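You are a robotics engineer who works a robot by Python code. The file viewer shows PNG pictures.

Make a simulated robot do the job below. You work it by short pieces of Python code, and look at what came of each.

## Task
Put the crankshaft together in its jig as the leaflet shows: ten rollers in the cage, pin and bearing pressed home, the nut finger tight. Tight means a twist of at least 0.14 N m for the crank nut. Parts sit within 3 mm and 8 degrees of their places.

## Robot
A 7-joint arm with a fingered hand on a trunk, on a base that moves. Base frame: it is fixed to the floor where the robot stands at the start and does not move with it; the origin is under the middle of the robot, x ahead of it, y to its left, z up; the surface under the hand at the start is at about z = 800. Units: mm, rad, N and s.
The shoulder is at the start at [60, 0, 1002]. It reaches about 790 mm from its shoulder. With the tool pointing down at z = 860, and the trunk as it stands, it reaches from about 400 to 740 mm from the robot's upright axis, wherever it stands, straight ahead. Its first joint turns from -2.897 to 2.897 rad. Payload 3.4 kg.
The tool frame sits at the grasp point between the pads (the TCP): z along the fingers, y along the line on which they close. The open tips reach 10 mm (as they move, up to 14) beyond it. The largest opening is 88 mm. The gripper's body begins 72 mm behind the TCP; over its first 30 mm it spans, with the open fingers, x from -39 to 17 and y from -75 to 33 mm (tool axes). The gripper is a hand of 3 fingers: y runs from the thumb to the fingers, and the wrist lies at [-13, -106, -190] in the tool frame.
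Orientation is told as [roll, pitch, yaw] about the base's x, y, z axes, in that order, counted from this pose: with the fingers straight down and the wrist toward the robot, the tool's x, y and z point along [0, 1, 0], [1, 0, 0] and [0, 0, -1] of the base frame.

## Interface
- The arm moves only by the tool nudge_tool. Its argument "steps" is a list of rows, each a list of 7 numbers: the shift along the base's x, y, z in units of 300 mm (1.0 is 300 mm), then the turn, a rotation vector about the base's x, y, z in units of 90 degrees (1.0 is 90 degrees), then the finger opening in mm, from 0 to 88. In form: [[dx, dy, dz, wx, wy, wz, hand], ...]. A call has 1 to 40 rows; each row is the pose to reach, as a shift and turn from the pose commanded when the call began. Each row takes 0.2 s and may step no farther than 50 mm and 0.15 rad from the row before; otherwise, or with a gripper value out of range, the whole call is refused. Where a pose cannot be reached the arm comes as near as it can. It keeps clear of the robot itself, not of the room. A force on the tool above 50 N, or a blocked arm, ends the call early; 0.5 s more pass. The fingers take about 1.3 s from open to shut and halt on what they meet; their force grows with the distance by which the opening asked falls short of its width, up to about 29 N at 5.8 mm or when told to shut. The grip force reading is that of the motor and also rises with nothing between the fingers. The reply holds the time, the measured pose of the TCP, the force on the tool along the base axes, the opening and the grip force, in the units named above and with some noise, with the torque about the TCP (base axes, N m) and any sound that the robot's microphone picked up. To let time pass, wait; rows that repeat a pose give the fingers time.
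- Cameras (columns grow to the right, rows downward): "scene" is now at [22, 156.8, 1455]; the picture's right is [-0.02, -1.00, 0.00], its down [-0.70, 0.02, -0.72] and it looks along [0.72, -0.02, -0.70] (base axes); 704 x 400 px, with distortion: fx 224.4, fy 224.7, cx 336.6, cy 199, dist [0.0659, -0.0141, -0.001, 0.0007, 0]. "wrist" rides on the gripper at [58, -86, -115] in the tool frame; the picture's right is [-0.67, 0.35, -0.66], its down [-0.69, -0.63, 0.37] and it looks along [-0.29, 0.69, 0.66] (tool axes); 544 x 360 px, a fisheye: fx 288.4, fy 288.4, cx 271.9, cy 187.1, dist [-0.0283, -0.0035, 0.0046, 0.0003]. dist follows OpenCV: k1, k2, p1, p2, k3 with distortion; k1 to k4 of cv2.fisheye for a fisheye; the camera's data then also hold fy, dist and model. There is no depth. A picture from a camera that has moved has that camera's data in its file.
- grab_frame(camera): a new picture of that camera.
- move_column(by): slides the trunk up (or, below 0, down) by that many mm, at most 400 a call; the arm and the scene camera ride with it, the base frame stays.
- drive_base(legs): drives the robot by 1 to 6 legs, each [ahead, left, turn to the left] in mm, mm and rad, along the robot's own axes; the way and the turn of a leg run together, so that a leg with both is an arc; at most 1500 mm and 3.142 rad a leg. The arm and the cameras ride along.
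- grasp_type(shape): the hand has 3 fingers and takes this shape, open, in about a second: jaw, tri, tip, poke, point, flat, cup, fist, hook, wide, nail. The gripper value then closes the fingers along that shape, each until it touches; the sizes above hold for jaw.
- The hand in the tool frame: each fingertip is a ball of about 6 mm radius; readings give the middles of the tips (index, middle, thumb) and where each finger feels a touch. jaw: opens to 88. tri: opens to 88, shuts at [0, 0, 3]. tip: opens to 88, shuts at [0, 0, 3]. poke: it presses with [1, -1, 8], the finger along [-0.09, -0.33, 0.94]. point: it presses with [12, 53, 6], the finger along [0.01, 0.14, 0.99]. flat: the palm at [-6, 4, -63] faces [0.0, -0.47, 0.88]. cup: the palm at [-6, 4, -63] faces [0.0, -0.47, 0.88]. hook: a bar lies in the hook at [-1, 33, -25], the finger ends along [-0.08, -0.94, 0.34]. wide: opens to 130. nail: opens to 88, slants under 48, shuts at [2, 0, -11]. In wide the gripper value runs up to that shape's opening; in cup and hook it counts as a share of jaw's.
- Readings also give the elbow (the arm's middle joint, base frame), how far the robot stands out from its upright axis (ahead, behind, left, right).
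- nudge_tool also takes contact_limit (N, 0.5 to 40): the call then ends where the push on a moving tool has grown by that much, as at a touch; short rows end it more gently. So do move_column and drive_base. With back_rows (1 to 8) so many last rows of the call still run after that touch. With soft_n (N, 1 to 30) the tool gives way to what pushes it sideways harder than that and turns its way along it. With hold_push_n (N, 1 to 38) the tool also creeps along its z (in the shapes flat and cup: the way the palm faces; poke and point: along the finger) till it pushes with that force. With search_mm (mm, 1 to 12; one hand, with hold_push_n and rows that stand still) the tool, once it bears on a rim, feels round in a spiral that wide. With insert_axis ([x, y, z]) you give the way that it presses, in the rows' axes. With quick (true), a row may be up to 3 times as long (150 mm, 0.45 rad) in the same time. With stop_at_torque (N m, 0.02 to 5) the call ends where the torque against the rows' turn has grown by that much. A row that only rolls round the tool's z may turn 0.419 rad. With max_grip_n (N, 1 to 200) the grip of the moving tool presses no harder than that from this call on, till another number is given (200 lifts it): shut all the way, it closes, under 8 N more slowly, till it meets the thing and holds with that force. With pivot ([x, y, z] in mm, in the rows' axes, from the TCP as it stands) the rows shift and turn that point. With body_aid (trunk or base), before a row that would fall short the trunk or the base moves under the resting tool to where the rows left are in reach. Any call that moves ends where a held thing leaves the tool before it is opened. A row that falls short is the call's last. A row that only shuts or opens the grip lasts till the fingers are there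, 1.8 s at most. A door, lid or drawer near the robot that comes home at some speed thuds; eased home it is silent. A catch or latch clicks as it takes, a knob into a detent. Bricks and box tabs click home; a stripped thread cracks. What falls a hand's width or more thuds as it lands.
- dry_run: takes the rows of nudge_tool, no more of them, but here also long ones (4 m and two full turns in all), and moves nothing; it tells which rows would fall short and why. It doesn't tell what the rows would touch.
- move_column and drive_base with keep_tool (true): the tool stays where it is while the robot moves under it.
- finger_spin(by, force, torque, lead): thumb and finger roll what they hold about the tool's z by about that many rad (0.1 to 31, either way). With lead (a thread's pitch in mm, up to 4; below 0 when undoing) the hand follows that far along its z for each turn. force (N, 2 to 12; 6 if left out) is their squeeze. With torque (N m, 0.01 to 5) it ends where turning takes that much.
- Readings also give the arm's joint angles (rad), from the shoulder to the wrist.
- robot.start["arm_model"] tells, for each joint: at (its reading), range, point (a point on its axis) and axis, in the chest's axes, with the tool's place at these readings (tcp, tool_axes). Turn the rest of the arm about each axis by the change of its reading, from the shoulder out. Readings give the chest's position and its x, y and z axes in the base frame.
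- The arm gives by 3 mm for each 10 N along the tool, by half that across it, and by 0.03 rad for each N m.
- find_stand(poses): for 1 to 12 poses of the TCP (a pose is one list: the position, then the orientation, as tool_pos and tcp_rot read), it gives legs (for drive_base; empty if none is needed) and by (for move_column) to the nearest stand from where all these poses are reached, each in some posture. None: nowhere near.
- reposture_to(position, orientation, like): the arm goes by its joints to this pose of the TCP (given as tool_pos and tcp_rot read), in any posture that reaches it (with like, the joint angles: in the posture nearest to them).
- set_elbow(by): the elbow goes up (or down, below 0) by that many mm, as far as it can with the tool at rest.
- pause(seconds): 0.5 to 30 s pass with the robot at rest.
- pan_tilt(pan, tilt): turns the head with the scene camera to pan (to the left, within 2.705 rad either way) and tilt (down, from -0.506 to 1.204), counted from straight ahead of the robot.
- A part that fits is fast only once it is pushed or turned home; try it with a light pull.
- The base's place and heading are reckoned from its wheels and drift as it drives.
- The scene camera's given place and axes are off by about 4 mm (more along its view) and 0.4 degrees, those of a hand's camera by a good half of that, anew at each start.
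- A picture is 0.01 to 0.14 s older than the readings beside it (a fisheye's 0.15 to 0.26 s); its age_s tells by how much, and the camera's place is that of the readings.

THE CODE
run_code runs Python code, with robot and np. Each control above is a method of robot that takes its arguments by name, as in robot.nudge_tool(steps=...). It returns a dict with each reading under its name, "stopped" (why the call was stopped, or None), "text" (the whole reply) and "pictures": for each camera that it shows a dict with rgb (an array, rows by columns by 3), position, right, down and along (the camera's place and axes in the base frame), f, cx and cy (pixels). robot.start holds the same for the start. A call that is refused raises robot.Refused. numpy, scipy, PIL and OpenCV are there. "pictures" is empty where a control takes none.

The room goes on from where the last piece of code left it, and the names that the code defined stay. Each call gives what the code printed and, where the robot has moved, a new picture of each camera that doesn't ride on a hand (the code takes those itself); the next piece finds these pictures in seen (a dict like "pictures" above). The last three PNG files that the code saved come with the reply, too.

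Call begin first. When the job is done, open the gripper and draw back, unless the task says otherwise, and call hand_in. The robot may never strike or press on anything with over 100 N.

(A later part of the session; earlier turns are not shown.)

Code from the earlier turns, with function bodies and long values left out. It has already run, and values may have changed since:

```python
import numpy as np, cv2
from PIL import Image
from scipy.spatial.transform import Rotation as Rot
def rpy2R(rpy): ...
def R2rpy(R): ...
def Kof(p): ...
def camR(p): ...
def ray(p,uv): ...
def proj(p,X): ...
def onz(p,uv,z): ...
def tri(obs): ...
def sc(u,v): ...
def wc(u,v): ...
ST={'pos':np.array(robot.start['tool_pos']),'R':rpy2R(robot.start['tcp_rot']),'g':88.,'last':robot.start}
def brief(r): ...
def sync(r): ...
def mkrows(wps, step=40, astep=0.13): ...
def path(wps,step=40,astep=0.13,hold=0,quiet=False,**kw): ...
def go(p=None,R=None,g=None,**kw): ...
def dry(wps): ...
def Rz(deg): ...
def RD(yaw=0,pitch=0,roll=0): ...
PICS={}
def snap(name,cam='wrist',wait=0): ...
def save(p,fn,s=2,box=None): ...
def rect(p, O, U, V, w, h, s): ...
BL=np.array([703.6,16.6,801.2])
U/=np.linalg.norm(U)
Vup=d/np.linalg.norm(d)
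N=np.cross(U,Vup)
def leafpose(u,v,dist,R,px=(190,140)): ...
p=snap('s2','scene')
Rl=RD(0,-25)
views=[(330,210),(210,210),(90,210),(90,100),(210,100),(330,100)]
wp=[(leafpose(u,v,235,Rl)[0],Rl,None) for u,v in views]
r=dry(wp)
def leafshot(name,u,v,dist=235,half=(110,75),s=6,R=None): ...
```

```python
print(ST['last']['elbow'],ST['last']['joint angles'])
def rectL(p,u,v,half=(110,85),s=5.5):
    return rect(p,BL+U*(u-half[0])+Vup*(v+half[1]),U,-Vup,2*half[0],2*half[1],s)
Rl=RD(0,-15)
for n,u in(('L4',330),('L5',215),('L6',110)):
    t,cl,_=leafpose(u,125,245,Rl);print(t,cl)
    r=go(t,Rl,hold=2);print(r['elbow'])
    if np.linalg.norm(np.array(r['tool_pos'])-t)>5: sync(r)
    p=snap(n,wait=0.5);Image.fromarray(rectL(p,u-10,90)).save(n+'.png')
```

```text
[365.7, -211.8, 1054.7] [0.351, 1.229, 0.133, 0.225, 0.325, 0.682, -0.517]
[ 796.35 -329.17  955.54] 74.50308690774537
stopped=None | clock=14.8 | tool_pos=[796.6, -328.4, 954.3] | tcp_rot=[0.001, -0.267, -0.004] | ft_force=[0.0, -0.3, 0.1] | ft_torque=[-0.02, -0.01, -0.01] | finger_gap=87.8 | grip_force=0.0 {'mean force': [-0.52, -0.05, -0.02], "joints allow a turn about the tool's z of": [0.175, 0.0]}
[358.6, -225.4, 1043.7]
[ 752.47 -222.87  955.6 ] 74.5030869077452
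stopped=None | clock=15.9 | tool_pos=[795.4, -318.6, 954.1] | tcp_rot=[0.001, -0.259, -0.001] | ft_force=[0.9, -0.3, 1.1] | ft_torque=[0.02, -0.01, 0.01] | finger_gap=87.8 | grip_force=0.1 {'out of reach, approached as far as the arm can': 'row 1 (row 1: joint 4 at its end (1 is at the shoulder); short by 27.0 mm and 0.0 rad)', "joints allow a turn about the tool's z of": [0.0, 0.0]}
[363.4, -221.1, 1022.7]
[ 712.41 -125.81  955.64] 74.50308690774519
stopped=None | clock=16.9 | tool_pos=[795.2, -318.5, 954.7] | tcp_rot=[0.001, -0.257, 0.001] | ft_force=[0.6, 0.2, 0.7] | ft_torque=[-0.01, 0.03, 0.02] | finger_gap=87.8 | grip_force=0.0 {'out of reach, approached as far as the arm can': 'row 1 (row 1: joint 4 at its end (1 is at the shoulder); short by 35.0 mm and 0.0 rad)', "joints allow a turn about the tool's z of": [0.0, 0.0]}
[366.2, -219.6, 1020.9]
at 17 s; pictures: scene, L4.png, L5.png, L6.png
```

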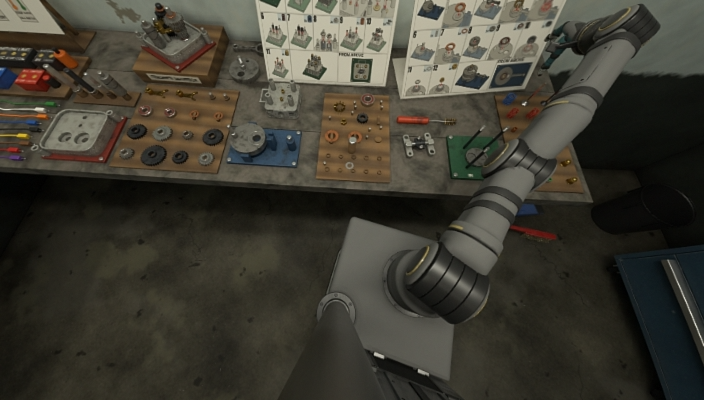

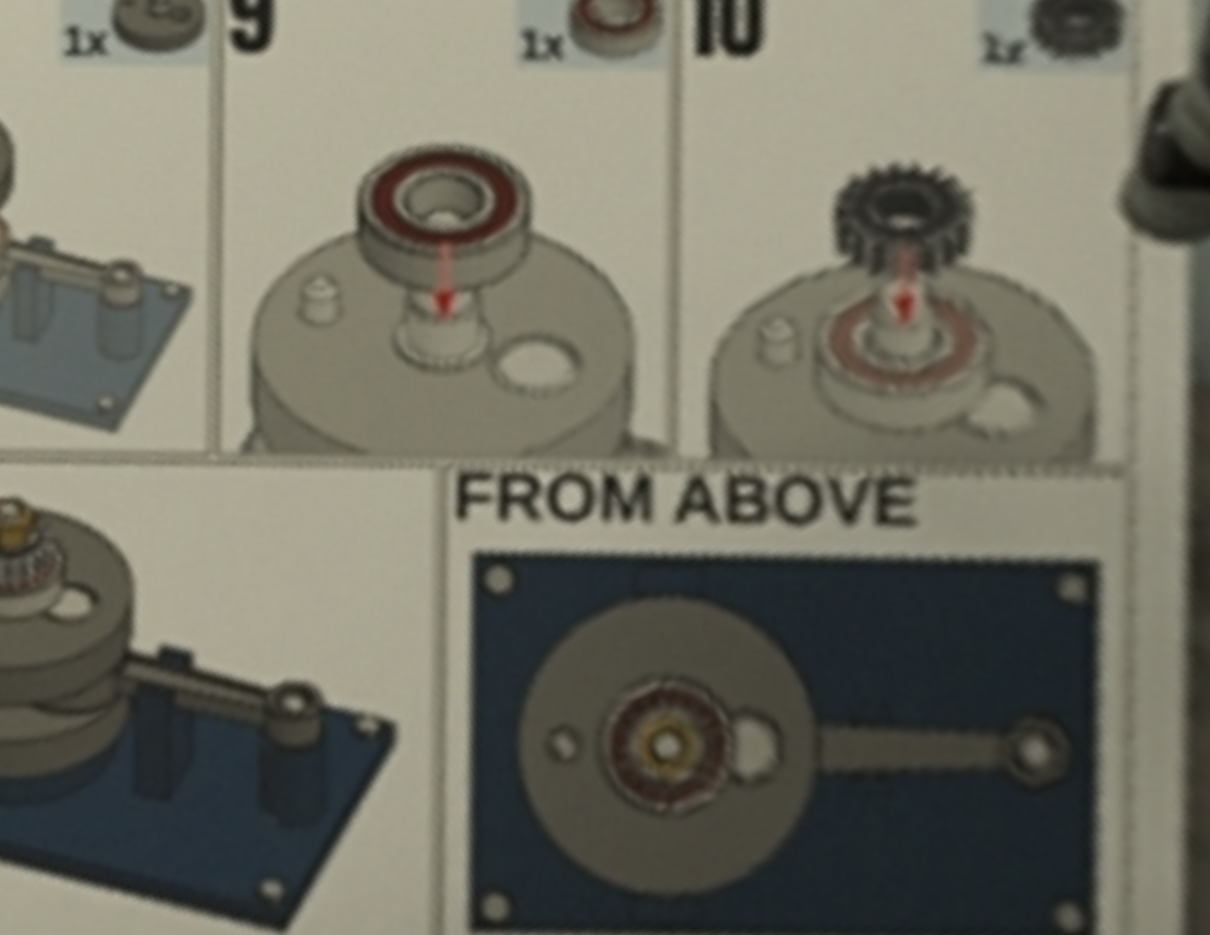

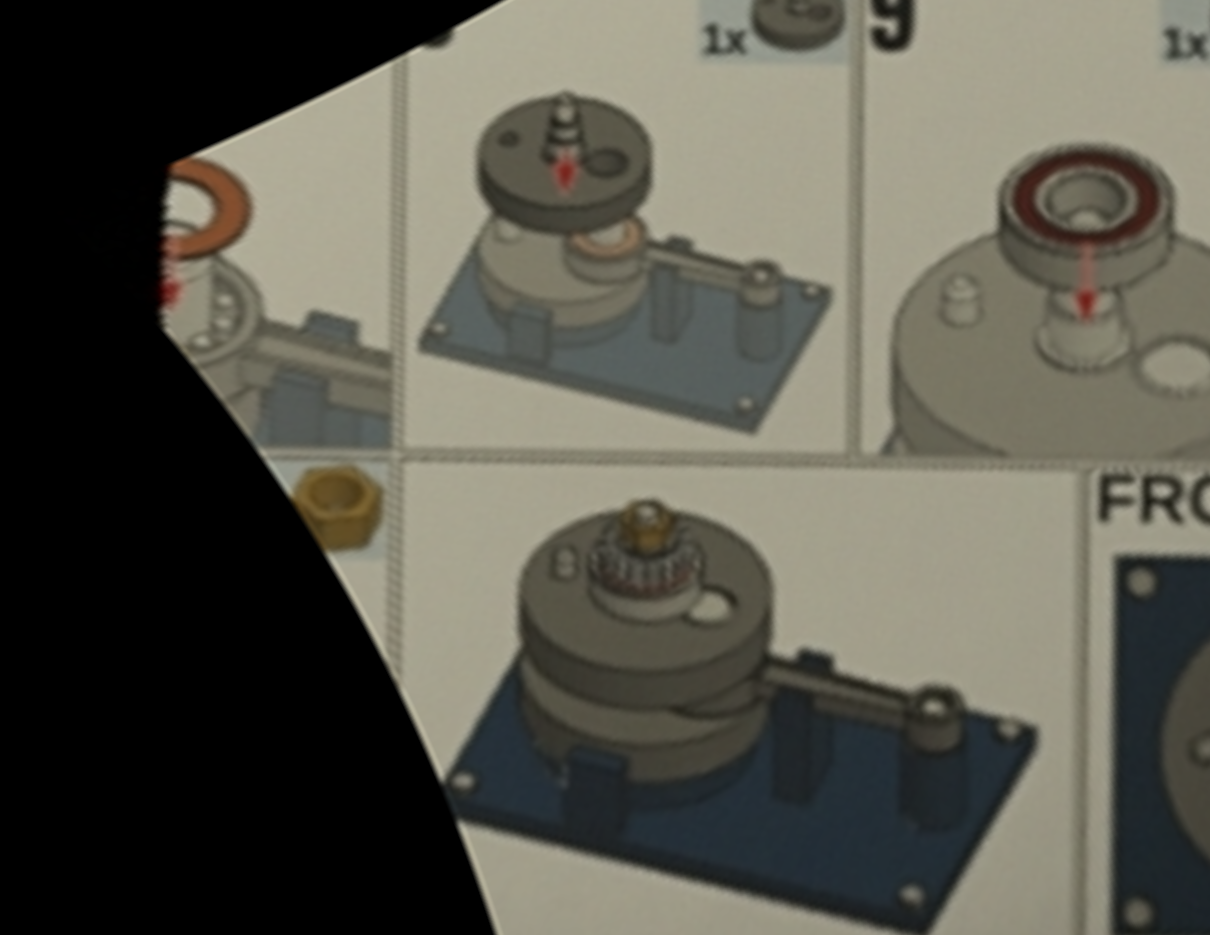

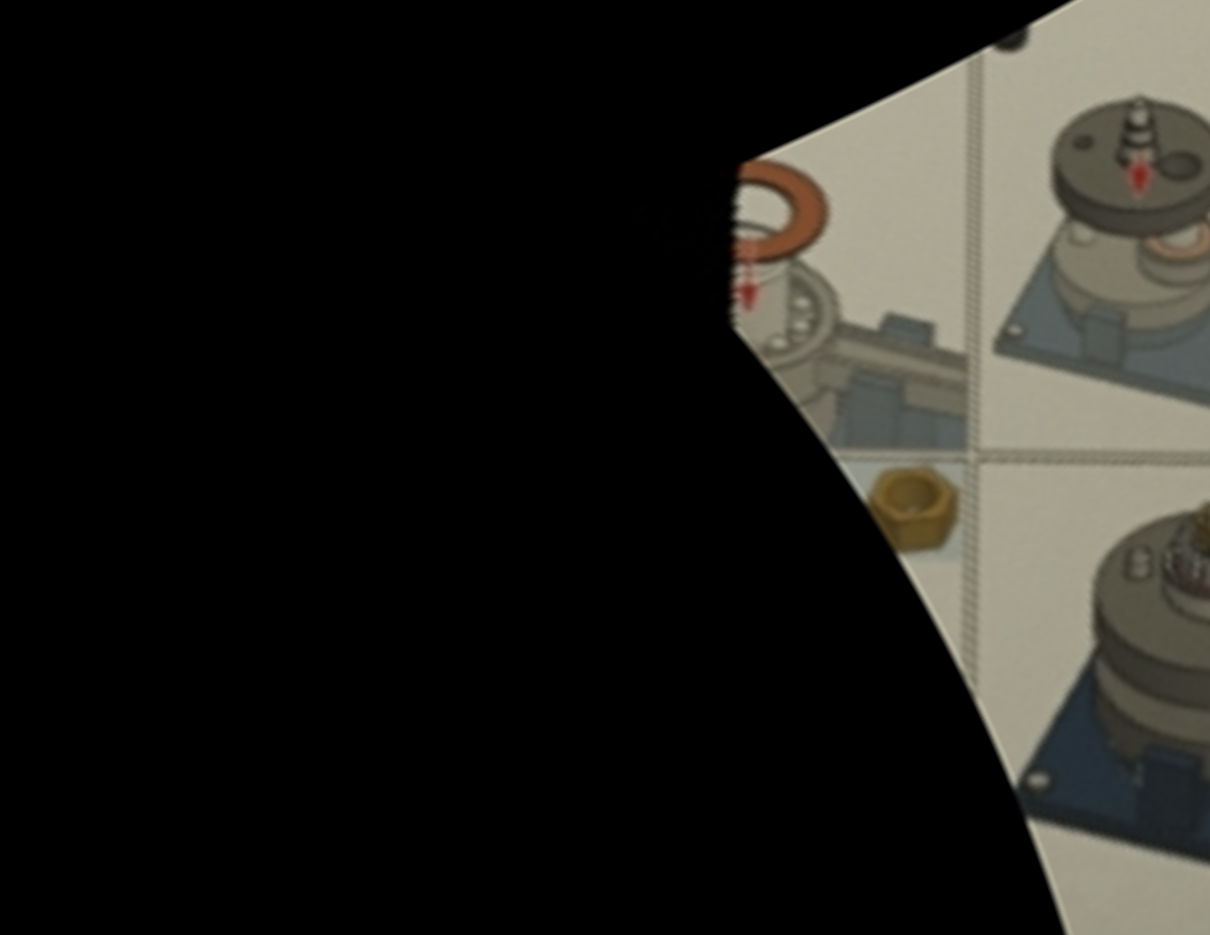

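```python
print(ST['last']['joint angles'])
r=robot.set_elbow(by=80);brief(r);print(r['elbow'],r['joint angles']);sync(r)
r=dry([([700,-250,1020],Rl,None)])
```

```text
[0.375, 1.36, 0.091, 0.026, 0.276, 0.918, -0.464]
stopped=None | clock=19.9 | tool_pos=[795.0, -320.0, 953.7] | tcp_rot=[0.001, -0.257, 0.001] | ft_force=[-0.3, 0.2, -0.3] | ft_torque=[-0.02, -0.02, -0.01] | finger_gap=87.8 | grip_force=0.2 {'out of reach, approached as far as the arm can': 'row 1'}
[363.7, -198.3, 1071.0] [0.387, 1.386, 2.302, 0.033, -1.946, 0.935, -0.443]
would fall short: row 1 (row 1: joint 4 at its end (1 is at the shoulder); short by 136.0 mm and 0.0 rad; another posture of the arm reaches the last pose; with body_aid the robot looks for a place from which the rows are in reach)
fingertips at the last pose, as now bent (base frame): [[747.0, -242.0, 1034.0], [749.0, -256.0, 1033.0], [651.0, -247.0, 1009.0]]
at 20 s; pictures: scene
```

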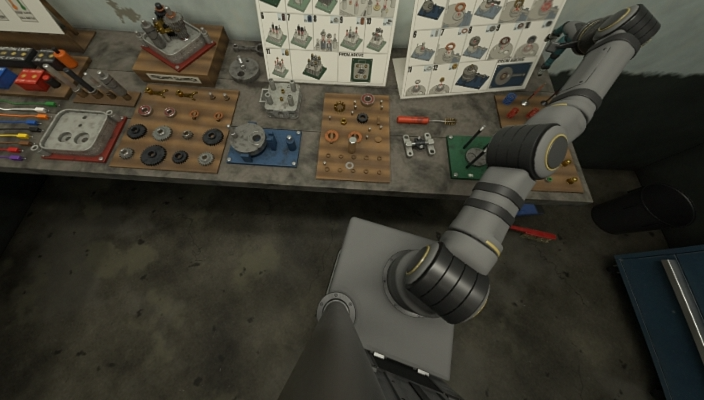

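```python
AM=robot.start['arm_model']
def fk(q,rd=None):
    rd=ST['last'] if rd is None else rd
    T=np.eye(4);pts=[]
    for i in range(7):
        a=np.array(AM['axis'][i]);a=a/np.linalg.norm(a);p=np.array(AM['point'][i])
        pts.append(T[:3,:3]@p+T[:3,3])
        Rr=Rot.from_rotvec(a*(q[i]-AM['at'][i])).as_matrix();M=np.eye(4);M[:3,:3]=Rr;M[:3,3]=p-Rr@p
        T=T@M
    C=np.array(rd['chest axes']).T;c=np.array(rd['chest position'])
    return C@(T[:3,:3]@np.array(AM['tcp'])+T[:3,3])+c, C@T[:3,:3]@np.array(AM['tool_axes']).T, np.array(pts)@C.T+c
from scipy.optimize import least_squares
LO=np.array(AM['range'])[:,0];HI=np.array(AM['range'])[:,1]
def ik(p,R,q0,w=2.,rd=None):
    def f(q):
        a,b,_=fk(q,rd);return np.r_[a-p,200*Rot.from_matrix(b@R.T).as_rotvec(),w*(q-np.array(q0))]
    s=least_squares(f,np.clip(q0,LO+1e-3,HI-1e-3),bounds=(LO,HI));return s.x,np.linalg.norm(s.fun[:6])
q=np.array(ST['last']['joint angles']);print(fk(q)[0])
tp=np.array([680,-290,1080.]);q1,e=ik(tp,Rl,[0.3,0.5,0,1.2,0,0.9,-0.3]);print(q1,e)
for q0 in (q,np.array([0.375,1.36,0.091,0.026,0.276,0.918,-0.464])):
  for t in np.linspace(0,1,9):
    a,b,pts=fk(q0+(q1-q0)*t);print(round(t,2),a,'leaf',round((a+b@[0,55,9]-BL)@N),pts[3])
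```

```text
[ 795.43 -318.4   955.38]
[ 0.54  0.39  0.18  1.27  0.4   0.67 -0.61] 0.04215601052810849
0.0 [ 795.43 -318.4   955.38] leaf 73 [ 364.6  -198.4  1070.42]
0.12 [ 812.8  -271.28 1073.27] leaf 108 [ 357.55 -195.02 1093.91]
0.25 [ 809.44 -205.53 1147.75] leaf 128 [ 348.45 -192.73 1115.54]
0.38 [ 796.1  -144.73 1174.34] leaf 132 [ 337.24 -191.63 1135.88]
0.5 [ 780.17 -108.99 1163.07] leaf 124 [ 323.65 -191.56 1155.44]
0.62 [ 763.75 -108.83 1132.19] leaf 118 [ 307.26 -192.06 1174.53]
0.75 [ 744.62 -144.21 1100.32] leaf 126 [ 287.64 -192.43 1193.2 ]
0.88 [ 718.44 -207.85 1080.83] leaf 158 [ 264.44 -191.81 1211.14]
1.0 [ 680.01 -290.   1080.01] leaf 219 [ 237.55 -189.28 1227.75]
0.0 [ 795.27 -318.36  955.16] leaf 73 [ 366.58 -219.95 1021.14]
0.12 [ 792.23 -322.33  977.42] leaf 88 [ 360.69 -222.89 1052.57]
0.25 [ 785.6  -323.82  998.78] leaf 105 [ 351.34 -224.13 1083.25]
0.38 [ 775.52 -322.9  1018.71] leaf 123 [ 338.73 -223.49 1112.71]
0.5 [ 762.14 -319.73 1036.7 ] leaf 142 [ 323.13 -220.85 1140.54]
0.62 [ 745.67 -314.53 1052.25] leaf 161 [ 304.85 -216.12 1166.31]
0.75 [ 726.32 -307.59 1064.92] leaf 180 [ 284.23 -209.28 1189.66]
0.88 [ 704.34 -299.28 1074.28] leaf 200 [ 261.66 -200.31 1210.24]
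1.0 [ 680.01 -290.   1080.01] leaf 219 [ 237.55 -189.28 1227.75]
at 20 s; pictures: none, as the robot has not moved
```

```python
q1,e=ik(tp,Rl,[0.3,0.5,0,1.2,0,0.9,-0.3])
r=robot.reposture_to(position=list(map(float,tp)),orientation=[float(x) for x in R2rpy(Rl)],like=[float(x) for x in q1]);brief(r);sync(r);print(r['joint angles'],r['elbow'])
if np.linalg.norm(ST['pos']-tp)<10:
  for n,u,v in(('L6',130,150),('L5',110,110)):
    t,cl,_=leafpose(u,v,240,Rl);print(t,cl)
    r=go(t,Rl,hold=2);print(r['elbow'],r['joint angles'])
    if np.linalg.norm(np.array(r['tool_pos'])-t)>5: sync(r)
    p=snap(n,wait=0.5);Image.fromarray(rectL(p,u-10,v-20)).save(n+'.png')
```

```text
stopped=None | clock=23.1 | tool_pos=[679.9, -289.8, 1079.9] | tcp_rot=[0.002, -0.261, -0.002] | ft_force=[0.5, -0.8, 0.2] | ft_torque=[0.0, 0.02, 0.0] | finger_gap=87.8 | grip_force=0.0 
[0.552, 0.4, 0.201, 1.264, 0.386, 0.663, -0.597] [236.8, -192.0, 1230.7]
[ 735.84 -139.37  974.48] 69.74111277753937
stopped=None | clock=25.5 | tool_pos=[734.4, -139.1, 975.3] | tcp_rot=[0.001, -0.259, -0.001] | ft_force=[-0.6, -0.2, -0.7] | ft_torque=[0.0, -0.01, 0.04] | finger_gap=87.8 | grip_force=0.1 {'mean force': [0.04, 0.18, 0.08], "joints allow a turn about the tool's z of": [1.396, -1.222]}
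[281.8, -139.3, 1209.6] [0.065, 0.525, 0.01, 1.412, 0.124, 0.302, -0.154]
[ 709.6  -128.55  939.92] 69.7411127775393
stopped=None | clock=27.0 | tool_pos=[707.9, -129.9, 939.6] | tcp_rot=[0.001, -0.261, -0.001] | ft_force=[-0.5, 0.2, 0.4] | ft_torque=[0.0, 0.01, 0.01] | finger_gap=87.8 | grip_force=0.0 {'mean force': [-0.24, -0.31, -0.24], "joints allow a turn about the tool's z of": [1.745, -1.396]}
[269.9, -136.7, 1215.3] [0.047, 0.469, 0.016, 1.611, 0.126, 0.155, -0.148]
at 28 s; pictures: scene, L6.png, L5.png
```

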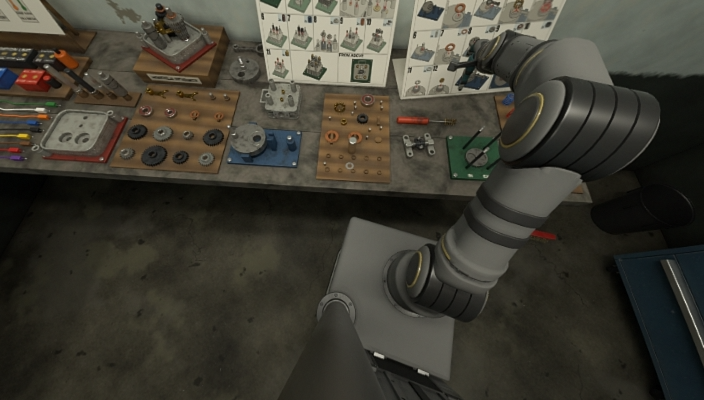

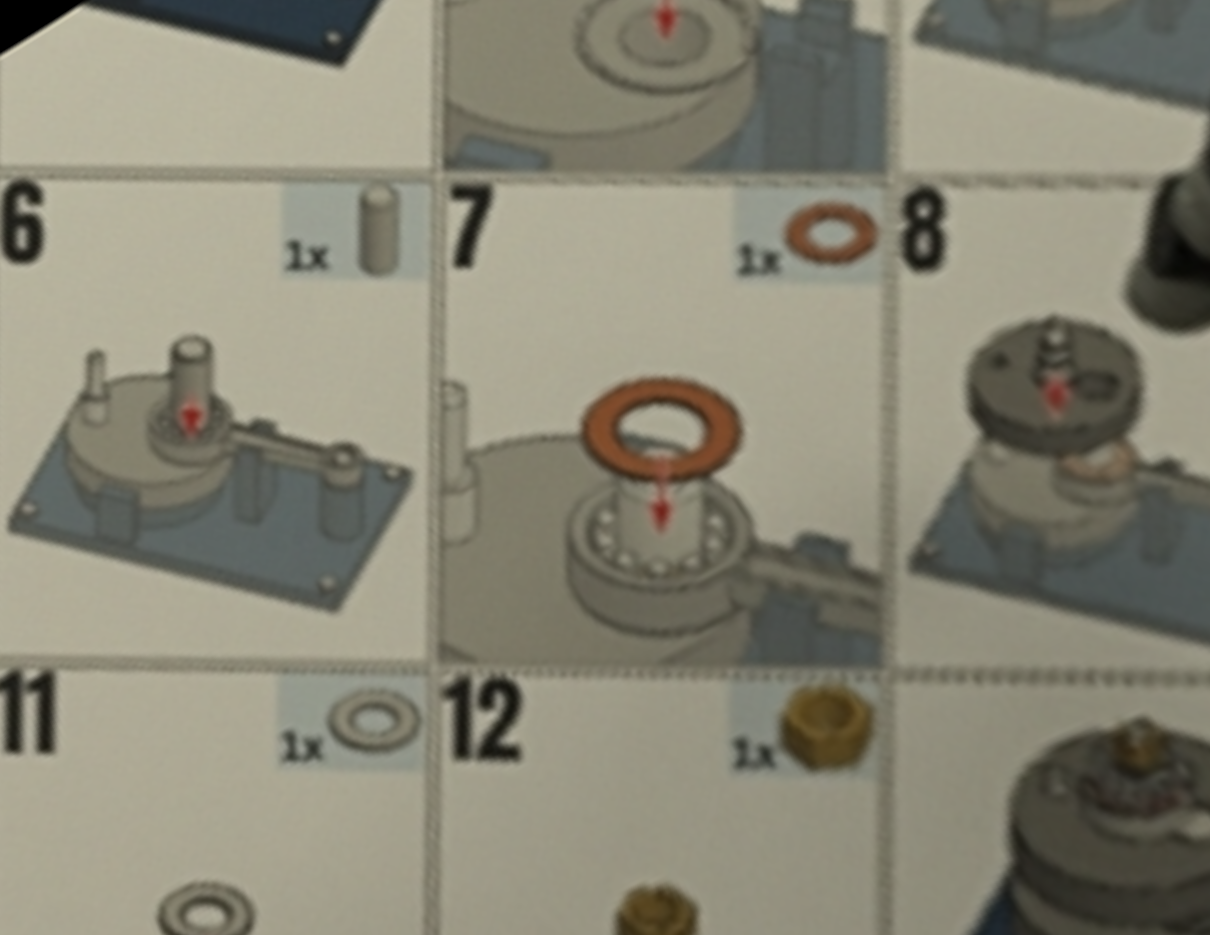

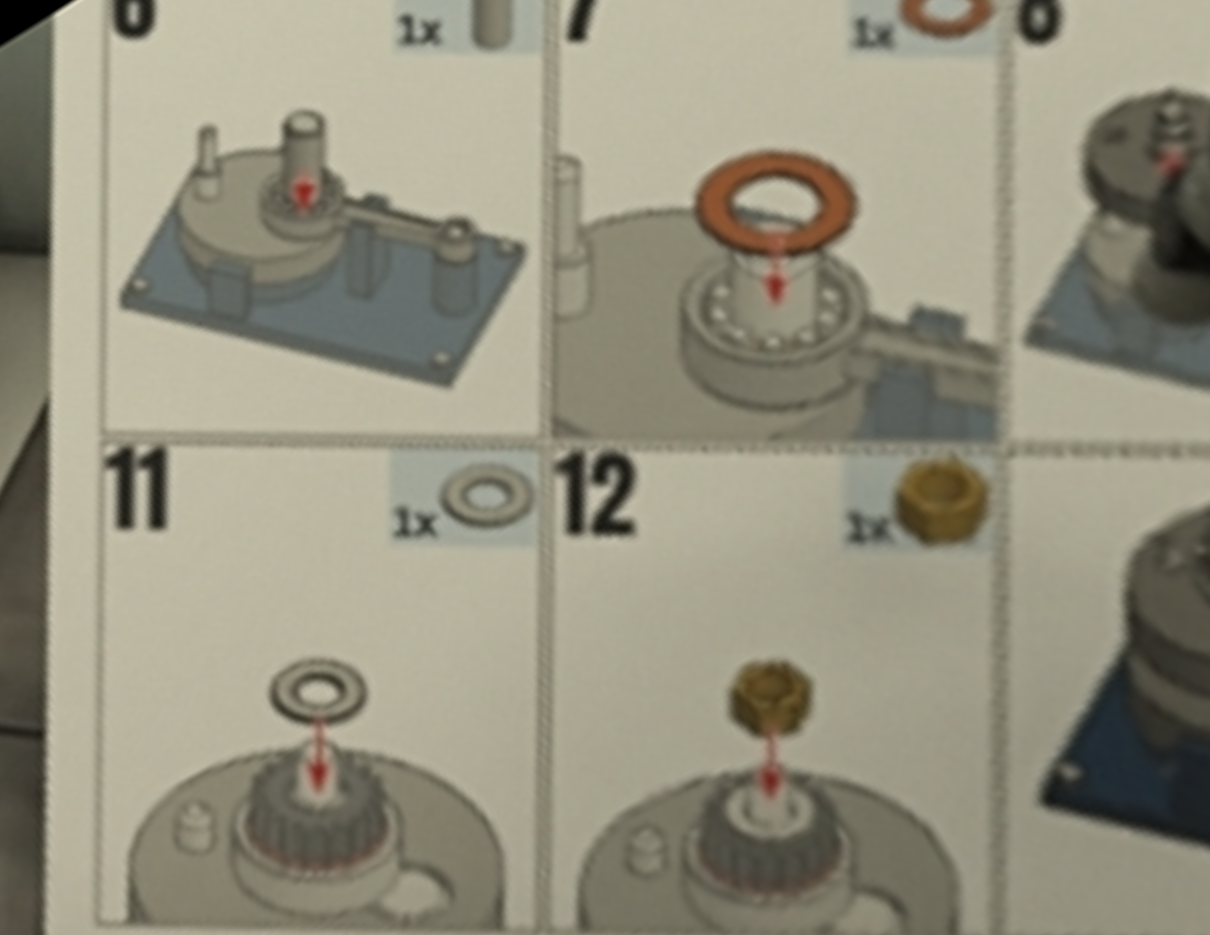

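```python
r=go([560,-130,1080],RD(0))
x,y,h=r['robot x, y, heading'];print(x,y,h)
# first straight back/left, then turn
r=robot.drive_base(legs=[[-70,310,0],[0,0,0.21]]);brief(r);sync(r);print(r['robot x, y, heading'])
r=robot.pan_tilt(pan=0.0,tilt=0.95)
```

```text
stopped=None | clock=29.3 | tool_pos=[557.9, -131.1, 1081.5] | tcp_rot=[-0.002, -0.006, 0.0] | ft_force=[0.1, -0.1, 0.3] | ft_torque=[-0.01, 0.02, -0.01] | finger_gap=87.8 | grip_force=0.0 {"joints allow a turn about the tool's z of": [1.92, -1.745]}
60.9 -129.5 0.004
stopped=None | clock=32.3 | tool_pos=[478.6, 293.4, 1080.9] | tcp_rot=[-0.005, -0.005, 0.213] | ft_force=[0.2, -0.7, -0.3] | ft_torque=[-0.01, 0.0, 0.0] | finger_gap=87.8 | grip_force=0.1 
[-9.5, 192.4, 0.22]
at 34 s; pictures: scene
```

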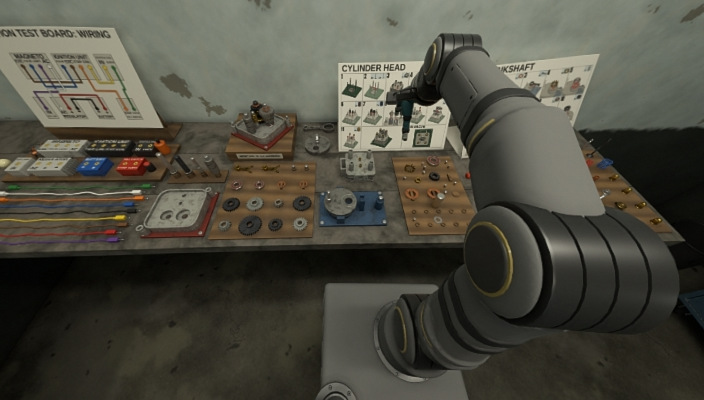

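```python
H=12.6
def goc(p=None,R=None,g=None,**kw):
    r=go(p,R,g,**kw)
    if np.linalg.norm(np.array(r['tool_pos'])-ST['pos'])>6:
        print('!! far from the aim',ST['pos'],r['tool_pos']);sync(r)
    return r
def look(name,p,R,g=None,quiet=True):
    r=goc(p,R,g,quiet=quiet);r=robot.pause(seconds=0.5);ST['last']=r
    return snap(name)
def top(p,c,z,half=(100,100),s=5,yaw=None,grid=0):
    yaw=H if yaw is None else yaw
    A=Rz(yaw)@[1,0,0];B=Rz(yaw)@[0,1,0]
    O=np.array([c[0],c[1],z])+A*half[1]+B*half[0]
    im=rect(p,O,-B,-A,2*half[0],2*half[1],s)
    return im
look('j1',[480,330,960],RD(H));save(PICS['j1'],'w1.png')
look('b1',[520,80,960],RD(H));save(PICS['b1'],'w2.png')
look('b2',[650,110,960],RD(H));save(PICS['b2'],'w3.png')
print(ST['last']['joint angles'])
```

```text
[0.36, 0.768, -0.215, 0.983, 0.574, 0.878, -0.73]
at 40 s; pictures: scene, w1.png, w2.png, w3.png
```

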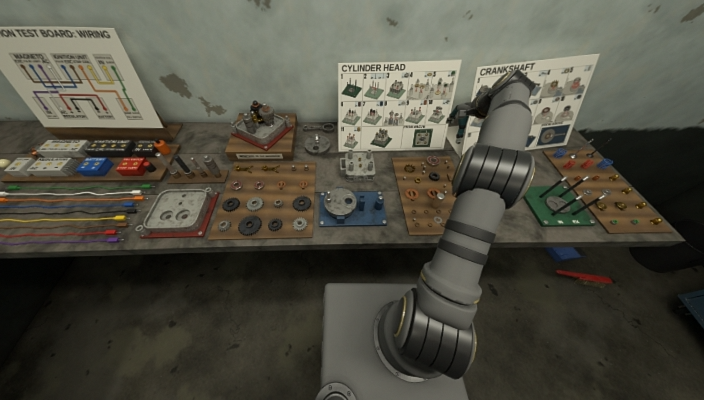

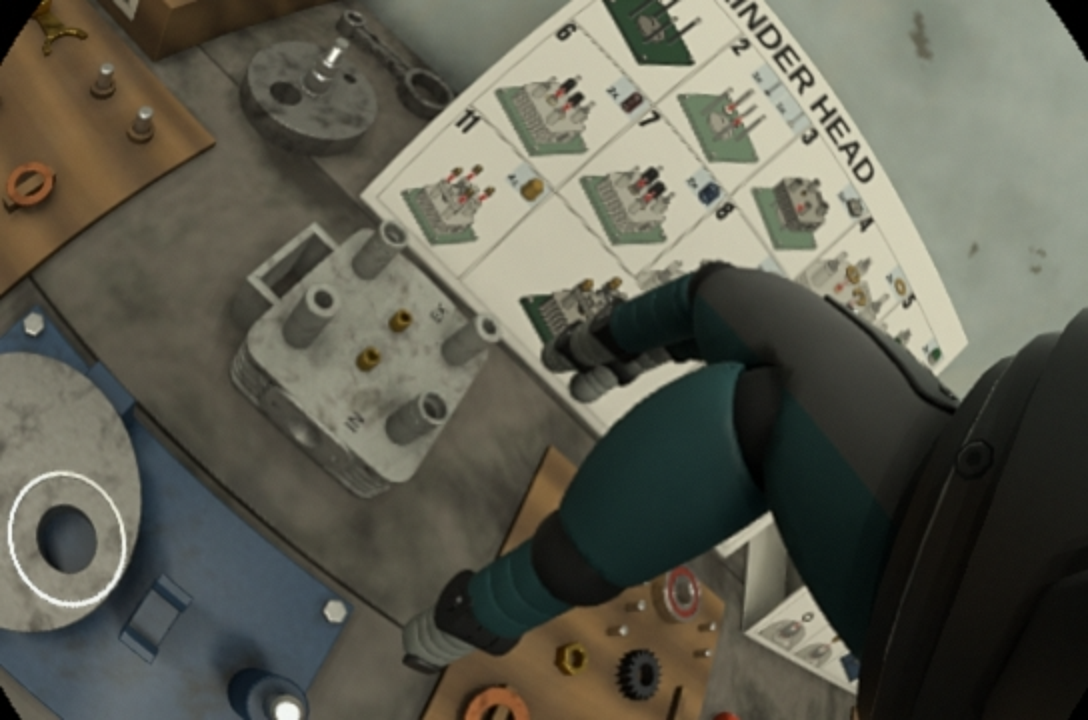

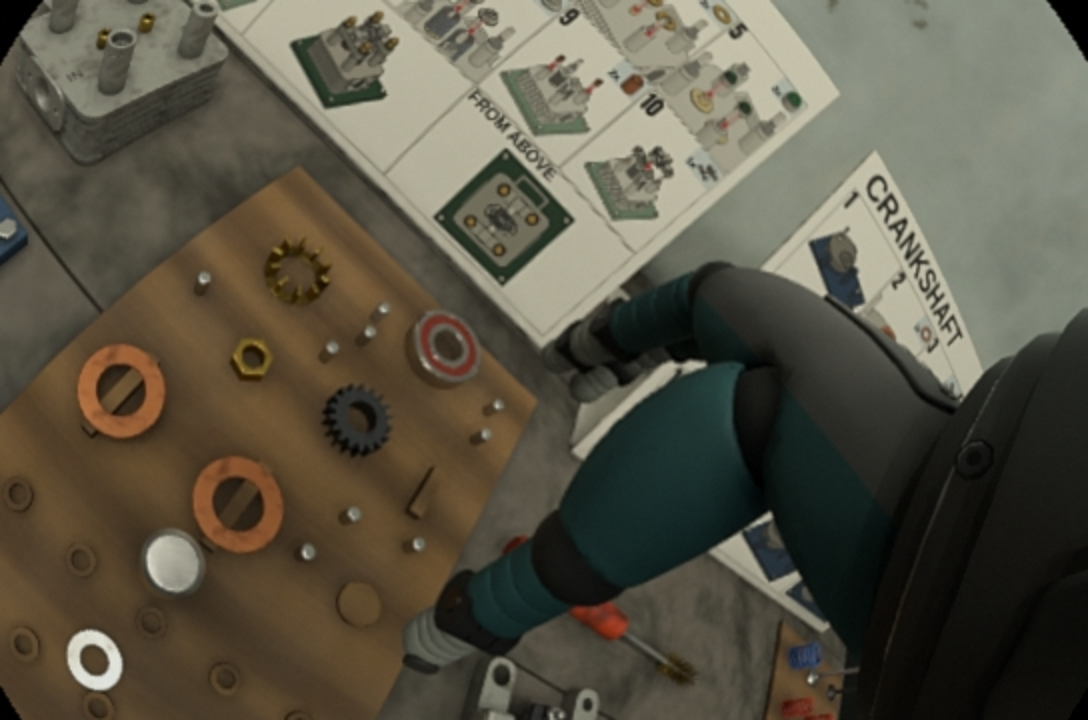

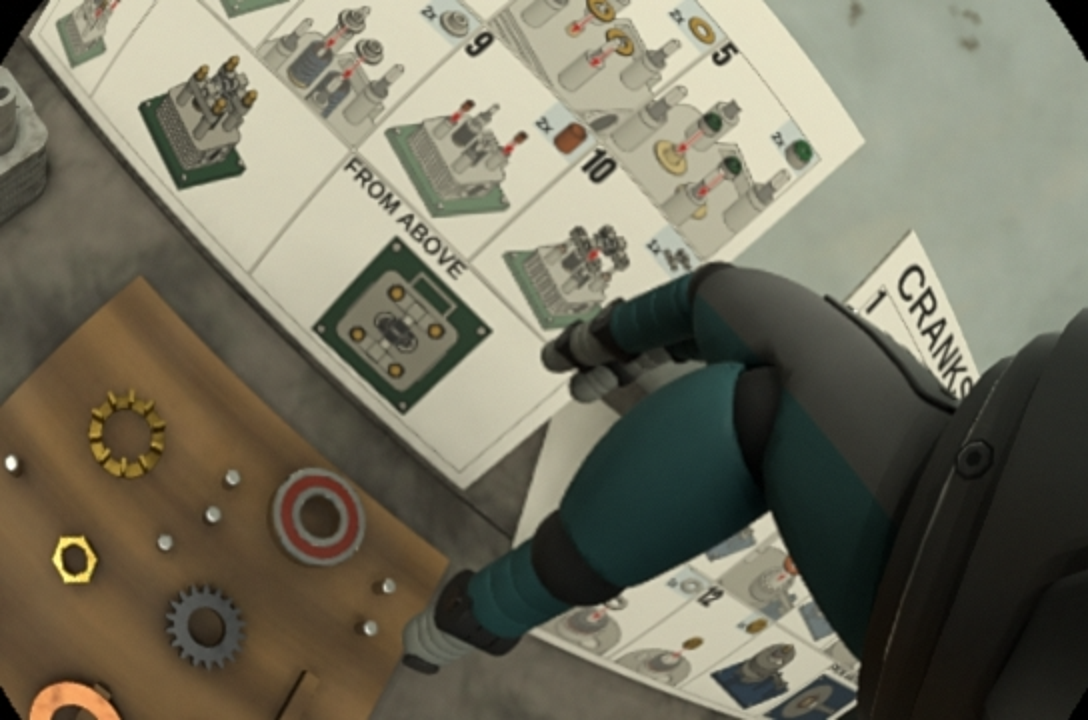

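```python
look('b3',[560,110,930],RD(H))
look('b4',[460,90,950],RD(H))
look('b5',[500,170,950],RD(H+45))
look('b6',[520,230,950],RD(H+85))
look('b7',[470,140,950],RD(H-45))
look('b8',[500,120,950],RD(H-80))
look('b9',[520,100,950],RD(H,20))
print(ST['last']['joint angles'])
Image.fromarray(np.vstack([np.hstack([PICS[a]['rgb'],PICS[b]['rgb']]) for a,b in(('b3','b4'),('b5','b6'),('b7','b8'))])).save('w1.png')
Image.fromarray(top(PICS['b9'],[530,125],804,(130,180),3.5)).save('w2.png')
save(PICS['b4'],'w3.png')
```

```text
[0.663, 0.475, 0.236, 1.391, 0.037, 1.019, -0.487]
at 58 s; pictures: scene, w1.png, w2.png, w3.png
```

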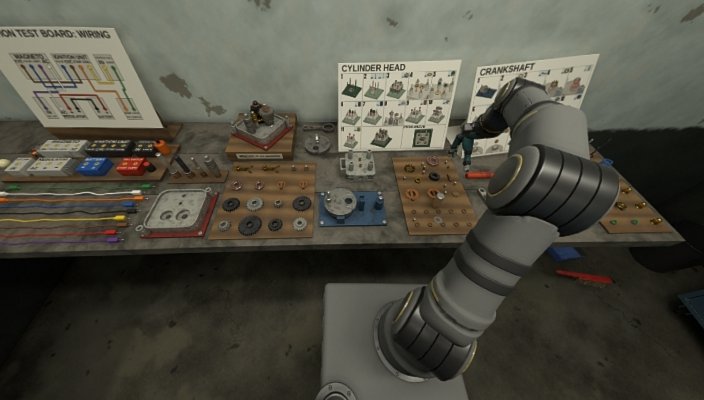

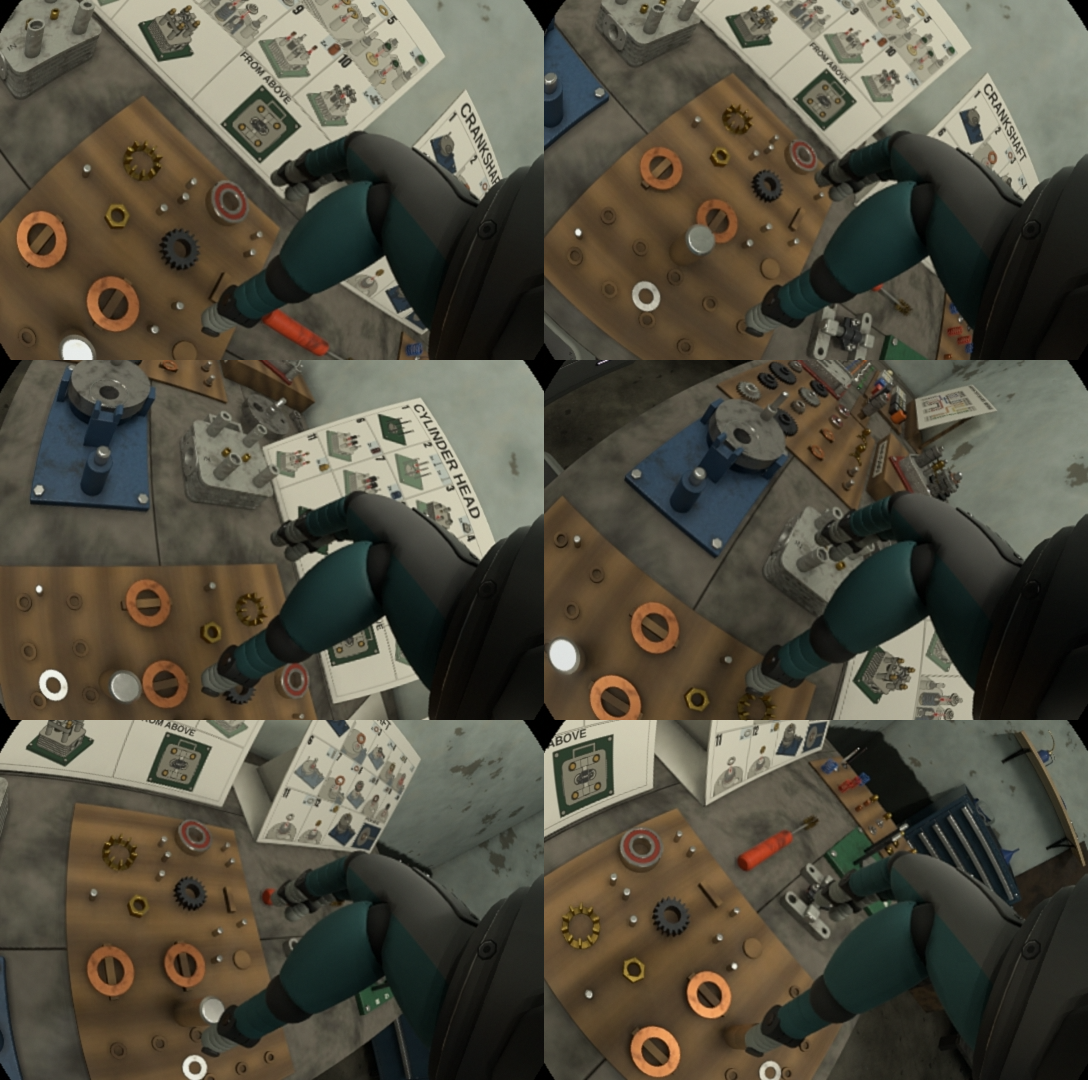

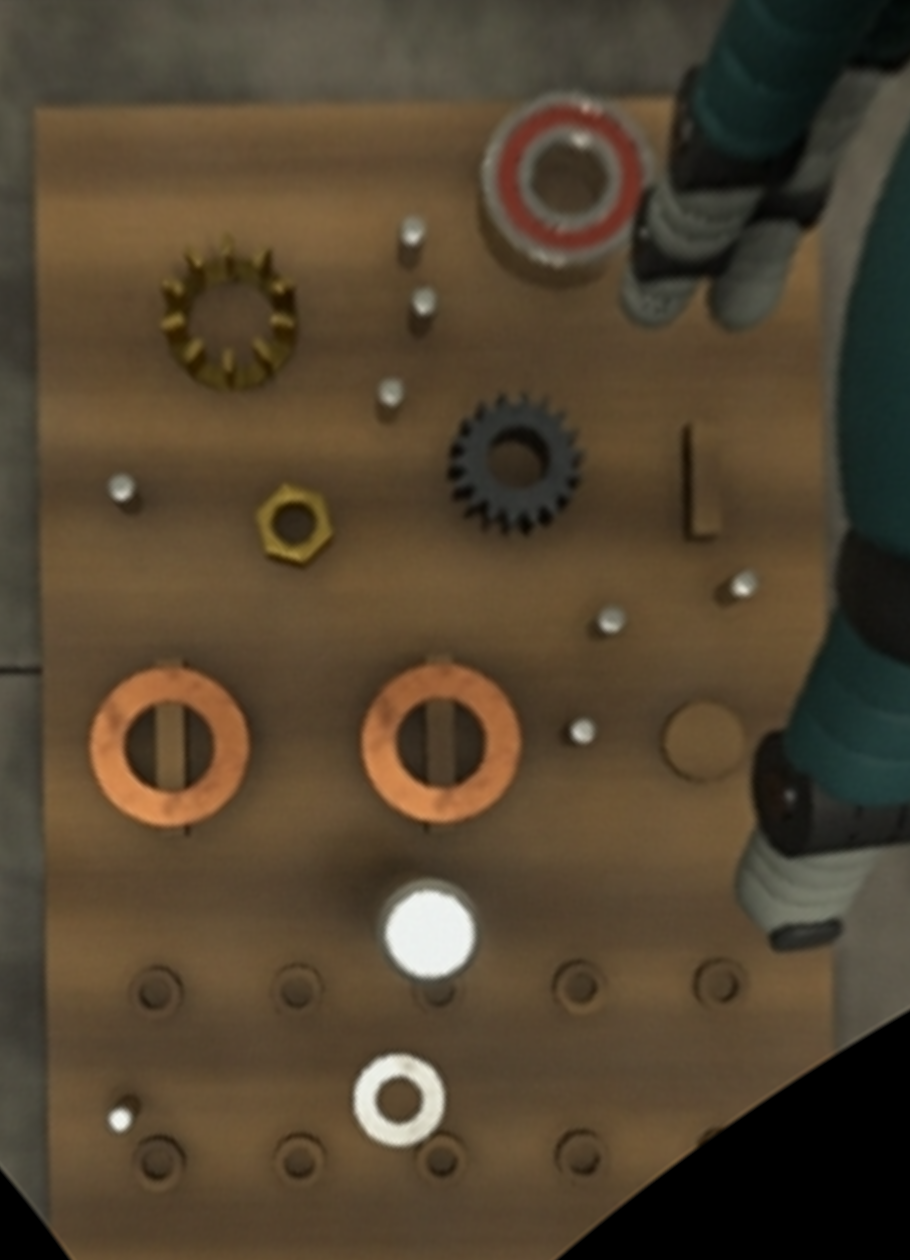

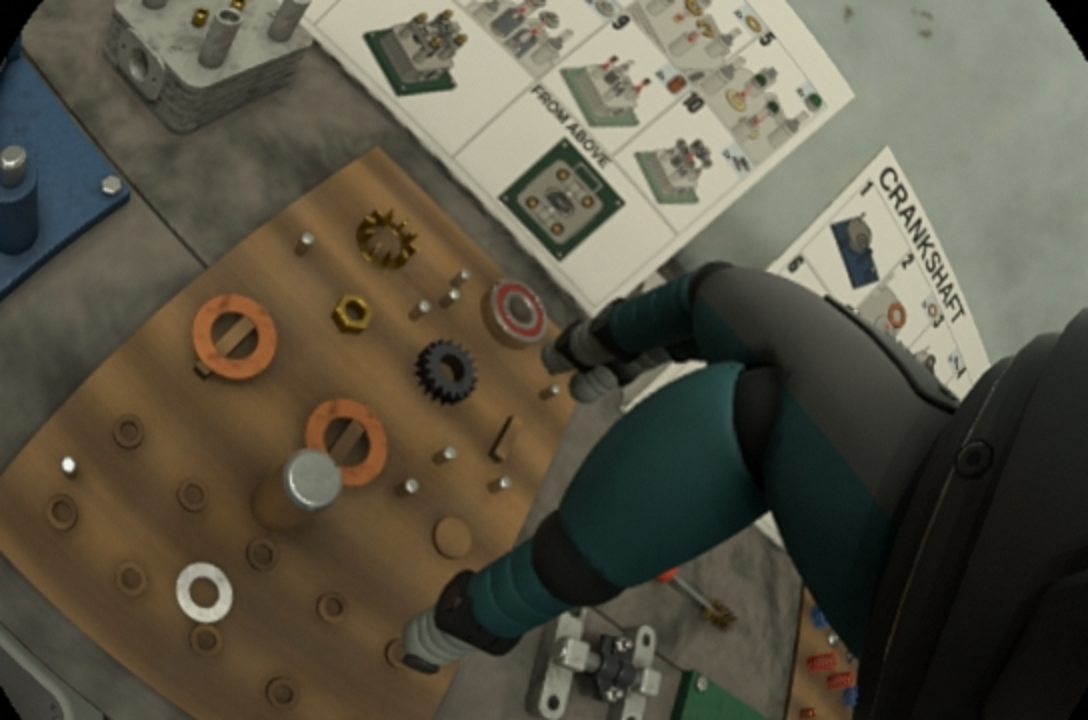

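```python
names=['j1','b1','b2','b3','b4','b5','b6','b7','b8','b9']
np.set_printoptions(precision=3,suppress=True,linewidth=170)
for n in names:
    p=PICS[n];print(n,p['tool_R'].T@(p['position']-p['tool_pos']),(p['tool_R'].T@camR(p)).T.ravel().round(4))
for i in range(4):
    r=robot.pause(seconds=0.5);p=robot.grab_frame(camera='wrist')['pictures']['wrist'];print(r['tool_pos'],r['tcp_rot'],p['position'],p['along'].round(4).tolist())
stack=np.array([PICS[n]['rgb'] for n in names]).astype(float)
sd=stack.std(0).mean(2);Image.fromarray(np.clip(sd*6,0,255).astype(np.uint8)).save('w1.png')
```

```text
j1 [  57.171  -84.82  -113.699] [-0.67   0.347 -0.656 -0.685 -0.63   0.366 -0.286  0.695  0.659]
b1 [  58.024  -84.529 -112.596] [-0.67   0.348 -0.655 -0.685 -0.63   0.365 -0.286  0.694  0.661]
b2 [  57.256  -84.289 -113.398] [-0.671  0.347 -0.656 -0.685 -0.63   0.367 -0.286  0.695  0.66 ]
b3 [  57.888  -85.275 -113.898] [-0.671  0.348 -0.655 -0.685 -0.63   0.366 -0.285  0.695  0.66 ]
b4 [  58.344  -86.403 -113.599] [-0.671  0.347 -0.655 -0.684 -0.63   0.367 -0.285  0.695  0.66 ]
b5 [  56.623  -86.029 -115.342] [-0.671  0.346 -0.656 -0.684 -0.63   0.367 -0.286  0.695  0.659]
b6 [  57.266  -84.098 -112.88 ] [-0.671  0.349 -0.654 -0.684 -0.631  0.366 -0.285  0.693  0.662]
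b7 [  58.561  -84.065 -112.893] [-0.669  0.348 -0.656 -0.685 -0.631  0.364 -0.287  0.694  0.661]
b8 [  58.901  -86.152 -112.849] [-0.671  0.349 -0.654 -0.685 -0.629  0.367 -0.284  0.695  0.661]
b9 [  58.108  -86.006 -114.023] [-0.67   0.348 -0.655 -0.684 -0.631  0.365 -0.287  0.693  0.661]
[519.9, 100.3, 948.7] [0.002, 0.345, 0.219] [ 466.   147.6 1085.2] [0.48, -0.1861, -0.8573]
[519.9, 100.3, 948.7] [0.002, 0.345, 0.219] [ 466.   147.6 1085.2] [0.48, -0.1861, -0.8573]
[519.9, 100.3, 948.7] [0.002, 0.345, 0.219] [ 466.   147.6 1085.2] [0.48, -0.1861, -0.8573]
[519.9, 100.3, 948.7] [0.002, 0.345, 0.219] [ 466.   147.6 1085.2] [0.48, -0.1861, -0.8573]
at 60 s; pictures: scene, w1.png
```

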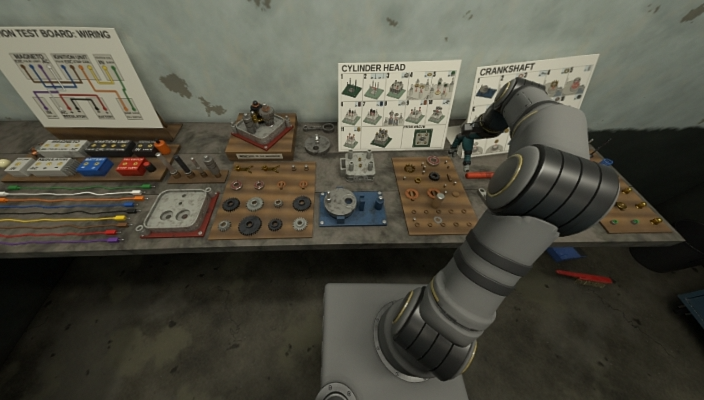

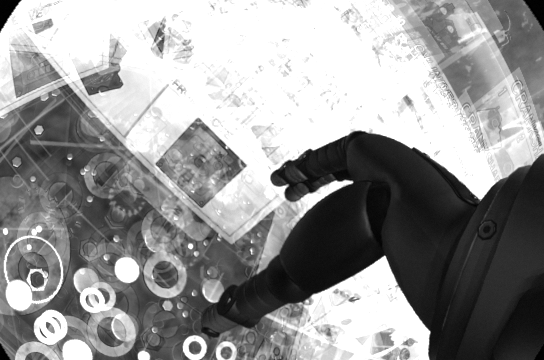

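```python
handmask=cv2.dilate(cv2.morphologyEx((sd<10).astype(np.uint8),cv2.MORPH_OPEN,np.ones((3,3))),np.ones((15,15)))
sift=cv2.SIFT_create(contrastThreshold=0.015)
def feats(p,mask=None):
    g=cv2.resize(cv2.cvtColor(p['rgb'],cv2.COLOR_RGB2GRAY),None,fx=2,fy=2,interpolation=cv2.INTER_CUBIC)
    m=cv2.resize((1-(handmask if mask is None else mask))*255,None,fx=2,fy=2,interpolation=cv2.INTER_NEAREST)
    k,d=sift.detectAndCompute(g,m)
    uv=np.array([x.pt for x in k]);uv=(uv-0.25+.5)/2-.5
    return uv,d,np.array([x.size for x in k])/2
F={n:feats(PICS[n]) for n in names}
def matchall(names):
    M=[]
    for i,a in enumerate(names):
        for b in names[i+1:]:
            ms=cv2.BFMatcher().knnMatch(F[a][1],F[b][1],k=2)
            ms=[m for m,n in ms if m.distance<0.7*n.distance and F[a][2][m.queryIdx]<8]
            if len(ms)<2: continue
            ua=F[a][0][[m.queryIdx for m in ms]];ub=F[b][0][[m.trainIdx for m in ms]]
            da=ray(PICS[a],ua);db=ray(PICS[b],ub);t=PICS[b]['position']-PICS[a]['position']
            n=np.cross(t,da);n/=np.linalg.norm(n,axis=1)[:,None]
            e=(n*db).sum(1)*288
            ok=np.abs(e)<6
            if ok.sum()>1:M.append((a,b,da[ok]@camR(PICS[a]),db[ok]@camR(PICS[b])))
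    return M
M=matchall(names);print([(a,b,len(x)) for a,b,x,y in M])
def res(x,mode):
    out=[];P={}
    for n in names:
        p=PICS[n]
        if mode=='cam': R=camR(p);c=p['position']
        else: R=p['tool_R']@RC0;c=p['tool_pos']+p['tool_R']@TC0
        P[n]=(R@Rot.from_rotvec(x[:3]/1000).as_matrix(),c+R@x[3:6])
    for a,b,xa,xb in M:
        da=xa@P[a][0].T;db=xb@P[b][0].T;t=P[b][1]-P[a][1]
        na=np.cross(t,da);nb=np.cross(t,db)
        out.append((na*db).sum(1)/np.sqrt((na**2).sum(1)+(nb**2).sum(1))*288)
    return np.concatenate(out)
RC0=Rot.from_matrix([PICS[n]['tool_R'].T@camR(PICS[n]) for n in names]).mean().as_matrix();TC0=np.mean([PICS[n]['tool_R'].T@(PICS[n]['position']-PICS[n]['tool_pos']) for n in names],0)
for mode in('cam','tool'):
    s=least_squares(res,np.zeros(6),args=(mode,),loss='cauchy',f_scale=0.3)
    print(mode,s.x,np.median(np.abs(res(np.zeros(6),mode))),np.median(np.abs(s.fun)),len(s.fun),np.sqrt(np.diag(np.linalg.inv(s.jac.T@s.jac)))*0.3)
```

```text
[('j1', 'b1', 55), ('j1', 'b2', 24), ('j1', 'b3', 24), ('j1', 'b4', 35), ('j1', 'b5', 177), ('j1', 'b6', 20), ('j1', 'b7', 44), ('j1', 'b8', 12), ('j1', 'b9', 6), ('b1', 'b2', 306), ('b1', 'b3', 590), ('b1', 'b4', 497), ('b1', 'b5', 81), ('b1', 'b6', 95), ('b1', 'b7', 139), ('b1', 'b8', 28), ('b1', 'b9', 372), ('b2', 'b3', 408), ('b2', 'b4', 186), ('b2', 'b5', 12), ('b2', 'b6', 111), ('b2', 'b7', 113), ('b2', 'b8', 85), ('b2', 'b9', 281), ('b3', 'b4', 347), ('b3', 'b5', 43), ('b3', 'b6', 92), ('b3', 'b7', 141), ('b3', 'b8', 50), ('b3', 'b9', 430), ('b4', 'b5', 79), ('b4', 'b6', 66), ('b4', 'b7', 107), ('b4', 'b8', 20), ('b4', 'b9', 274), ('b5', 'b6', 50), ('b5', 'b7', 26), ('b5', 'b8', 3), ('b5', 'b9', 42), ('b6', 'b7', 34), ('b6', 'b8', 6), ('b6', 'b9', 53), ('b7', 'b8', 111), ('b7',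 'b9', 127), ('b8', 'b9', 60)]
cam [ 1.232  6.814 -0.838  1.648 -0.949 -2.372] 0.518547225764899 0.34464810561088643 5862 [0.252 0.296 0.22  0.186 0.101 0.142]
tool [ 1.836  7.478 -5.011 -0.853  0.358 -1.282] 0.4703880317479544 0.30300525875273343 5862 [0.226 0.28  0.204 0.183 0.105 0.141]
at 60 s; pictures: none, as the robot has not moved
```

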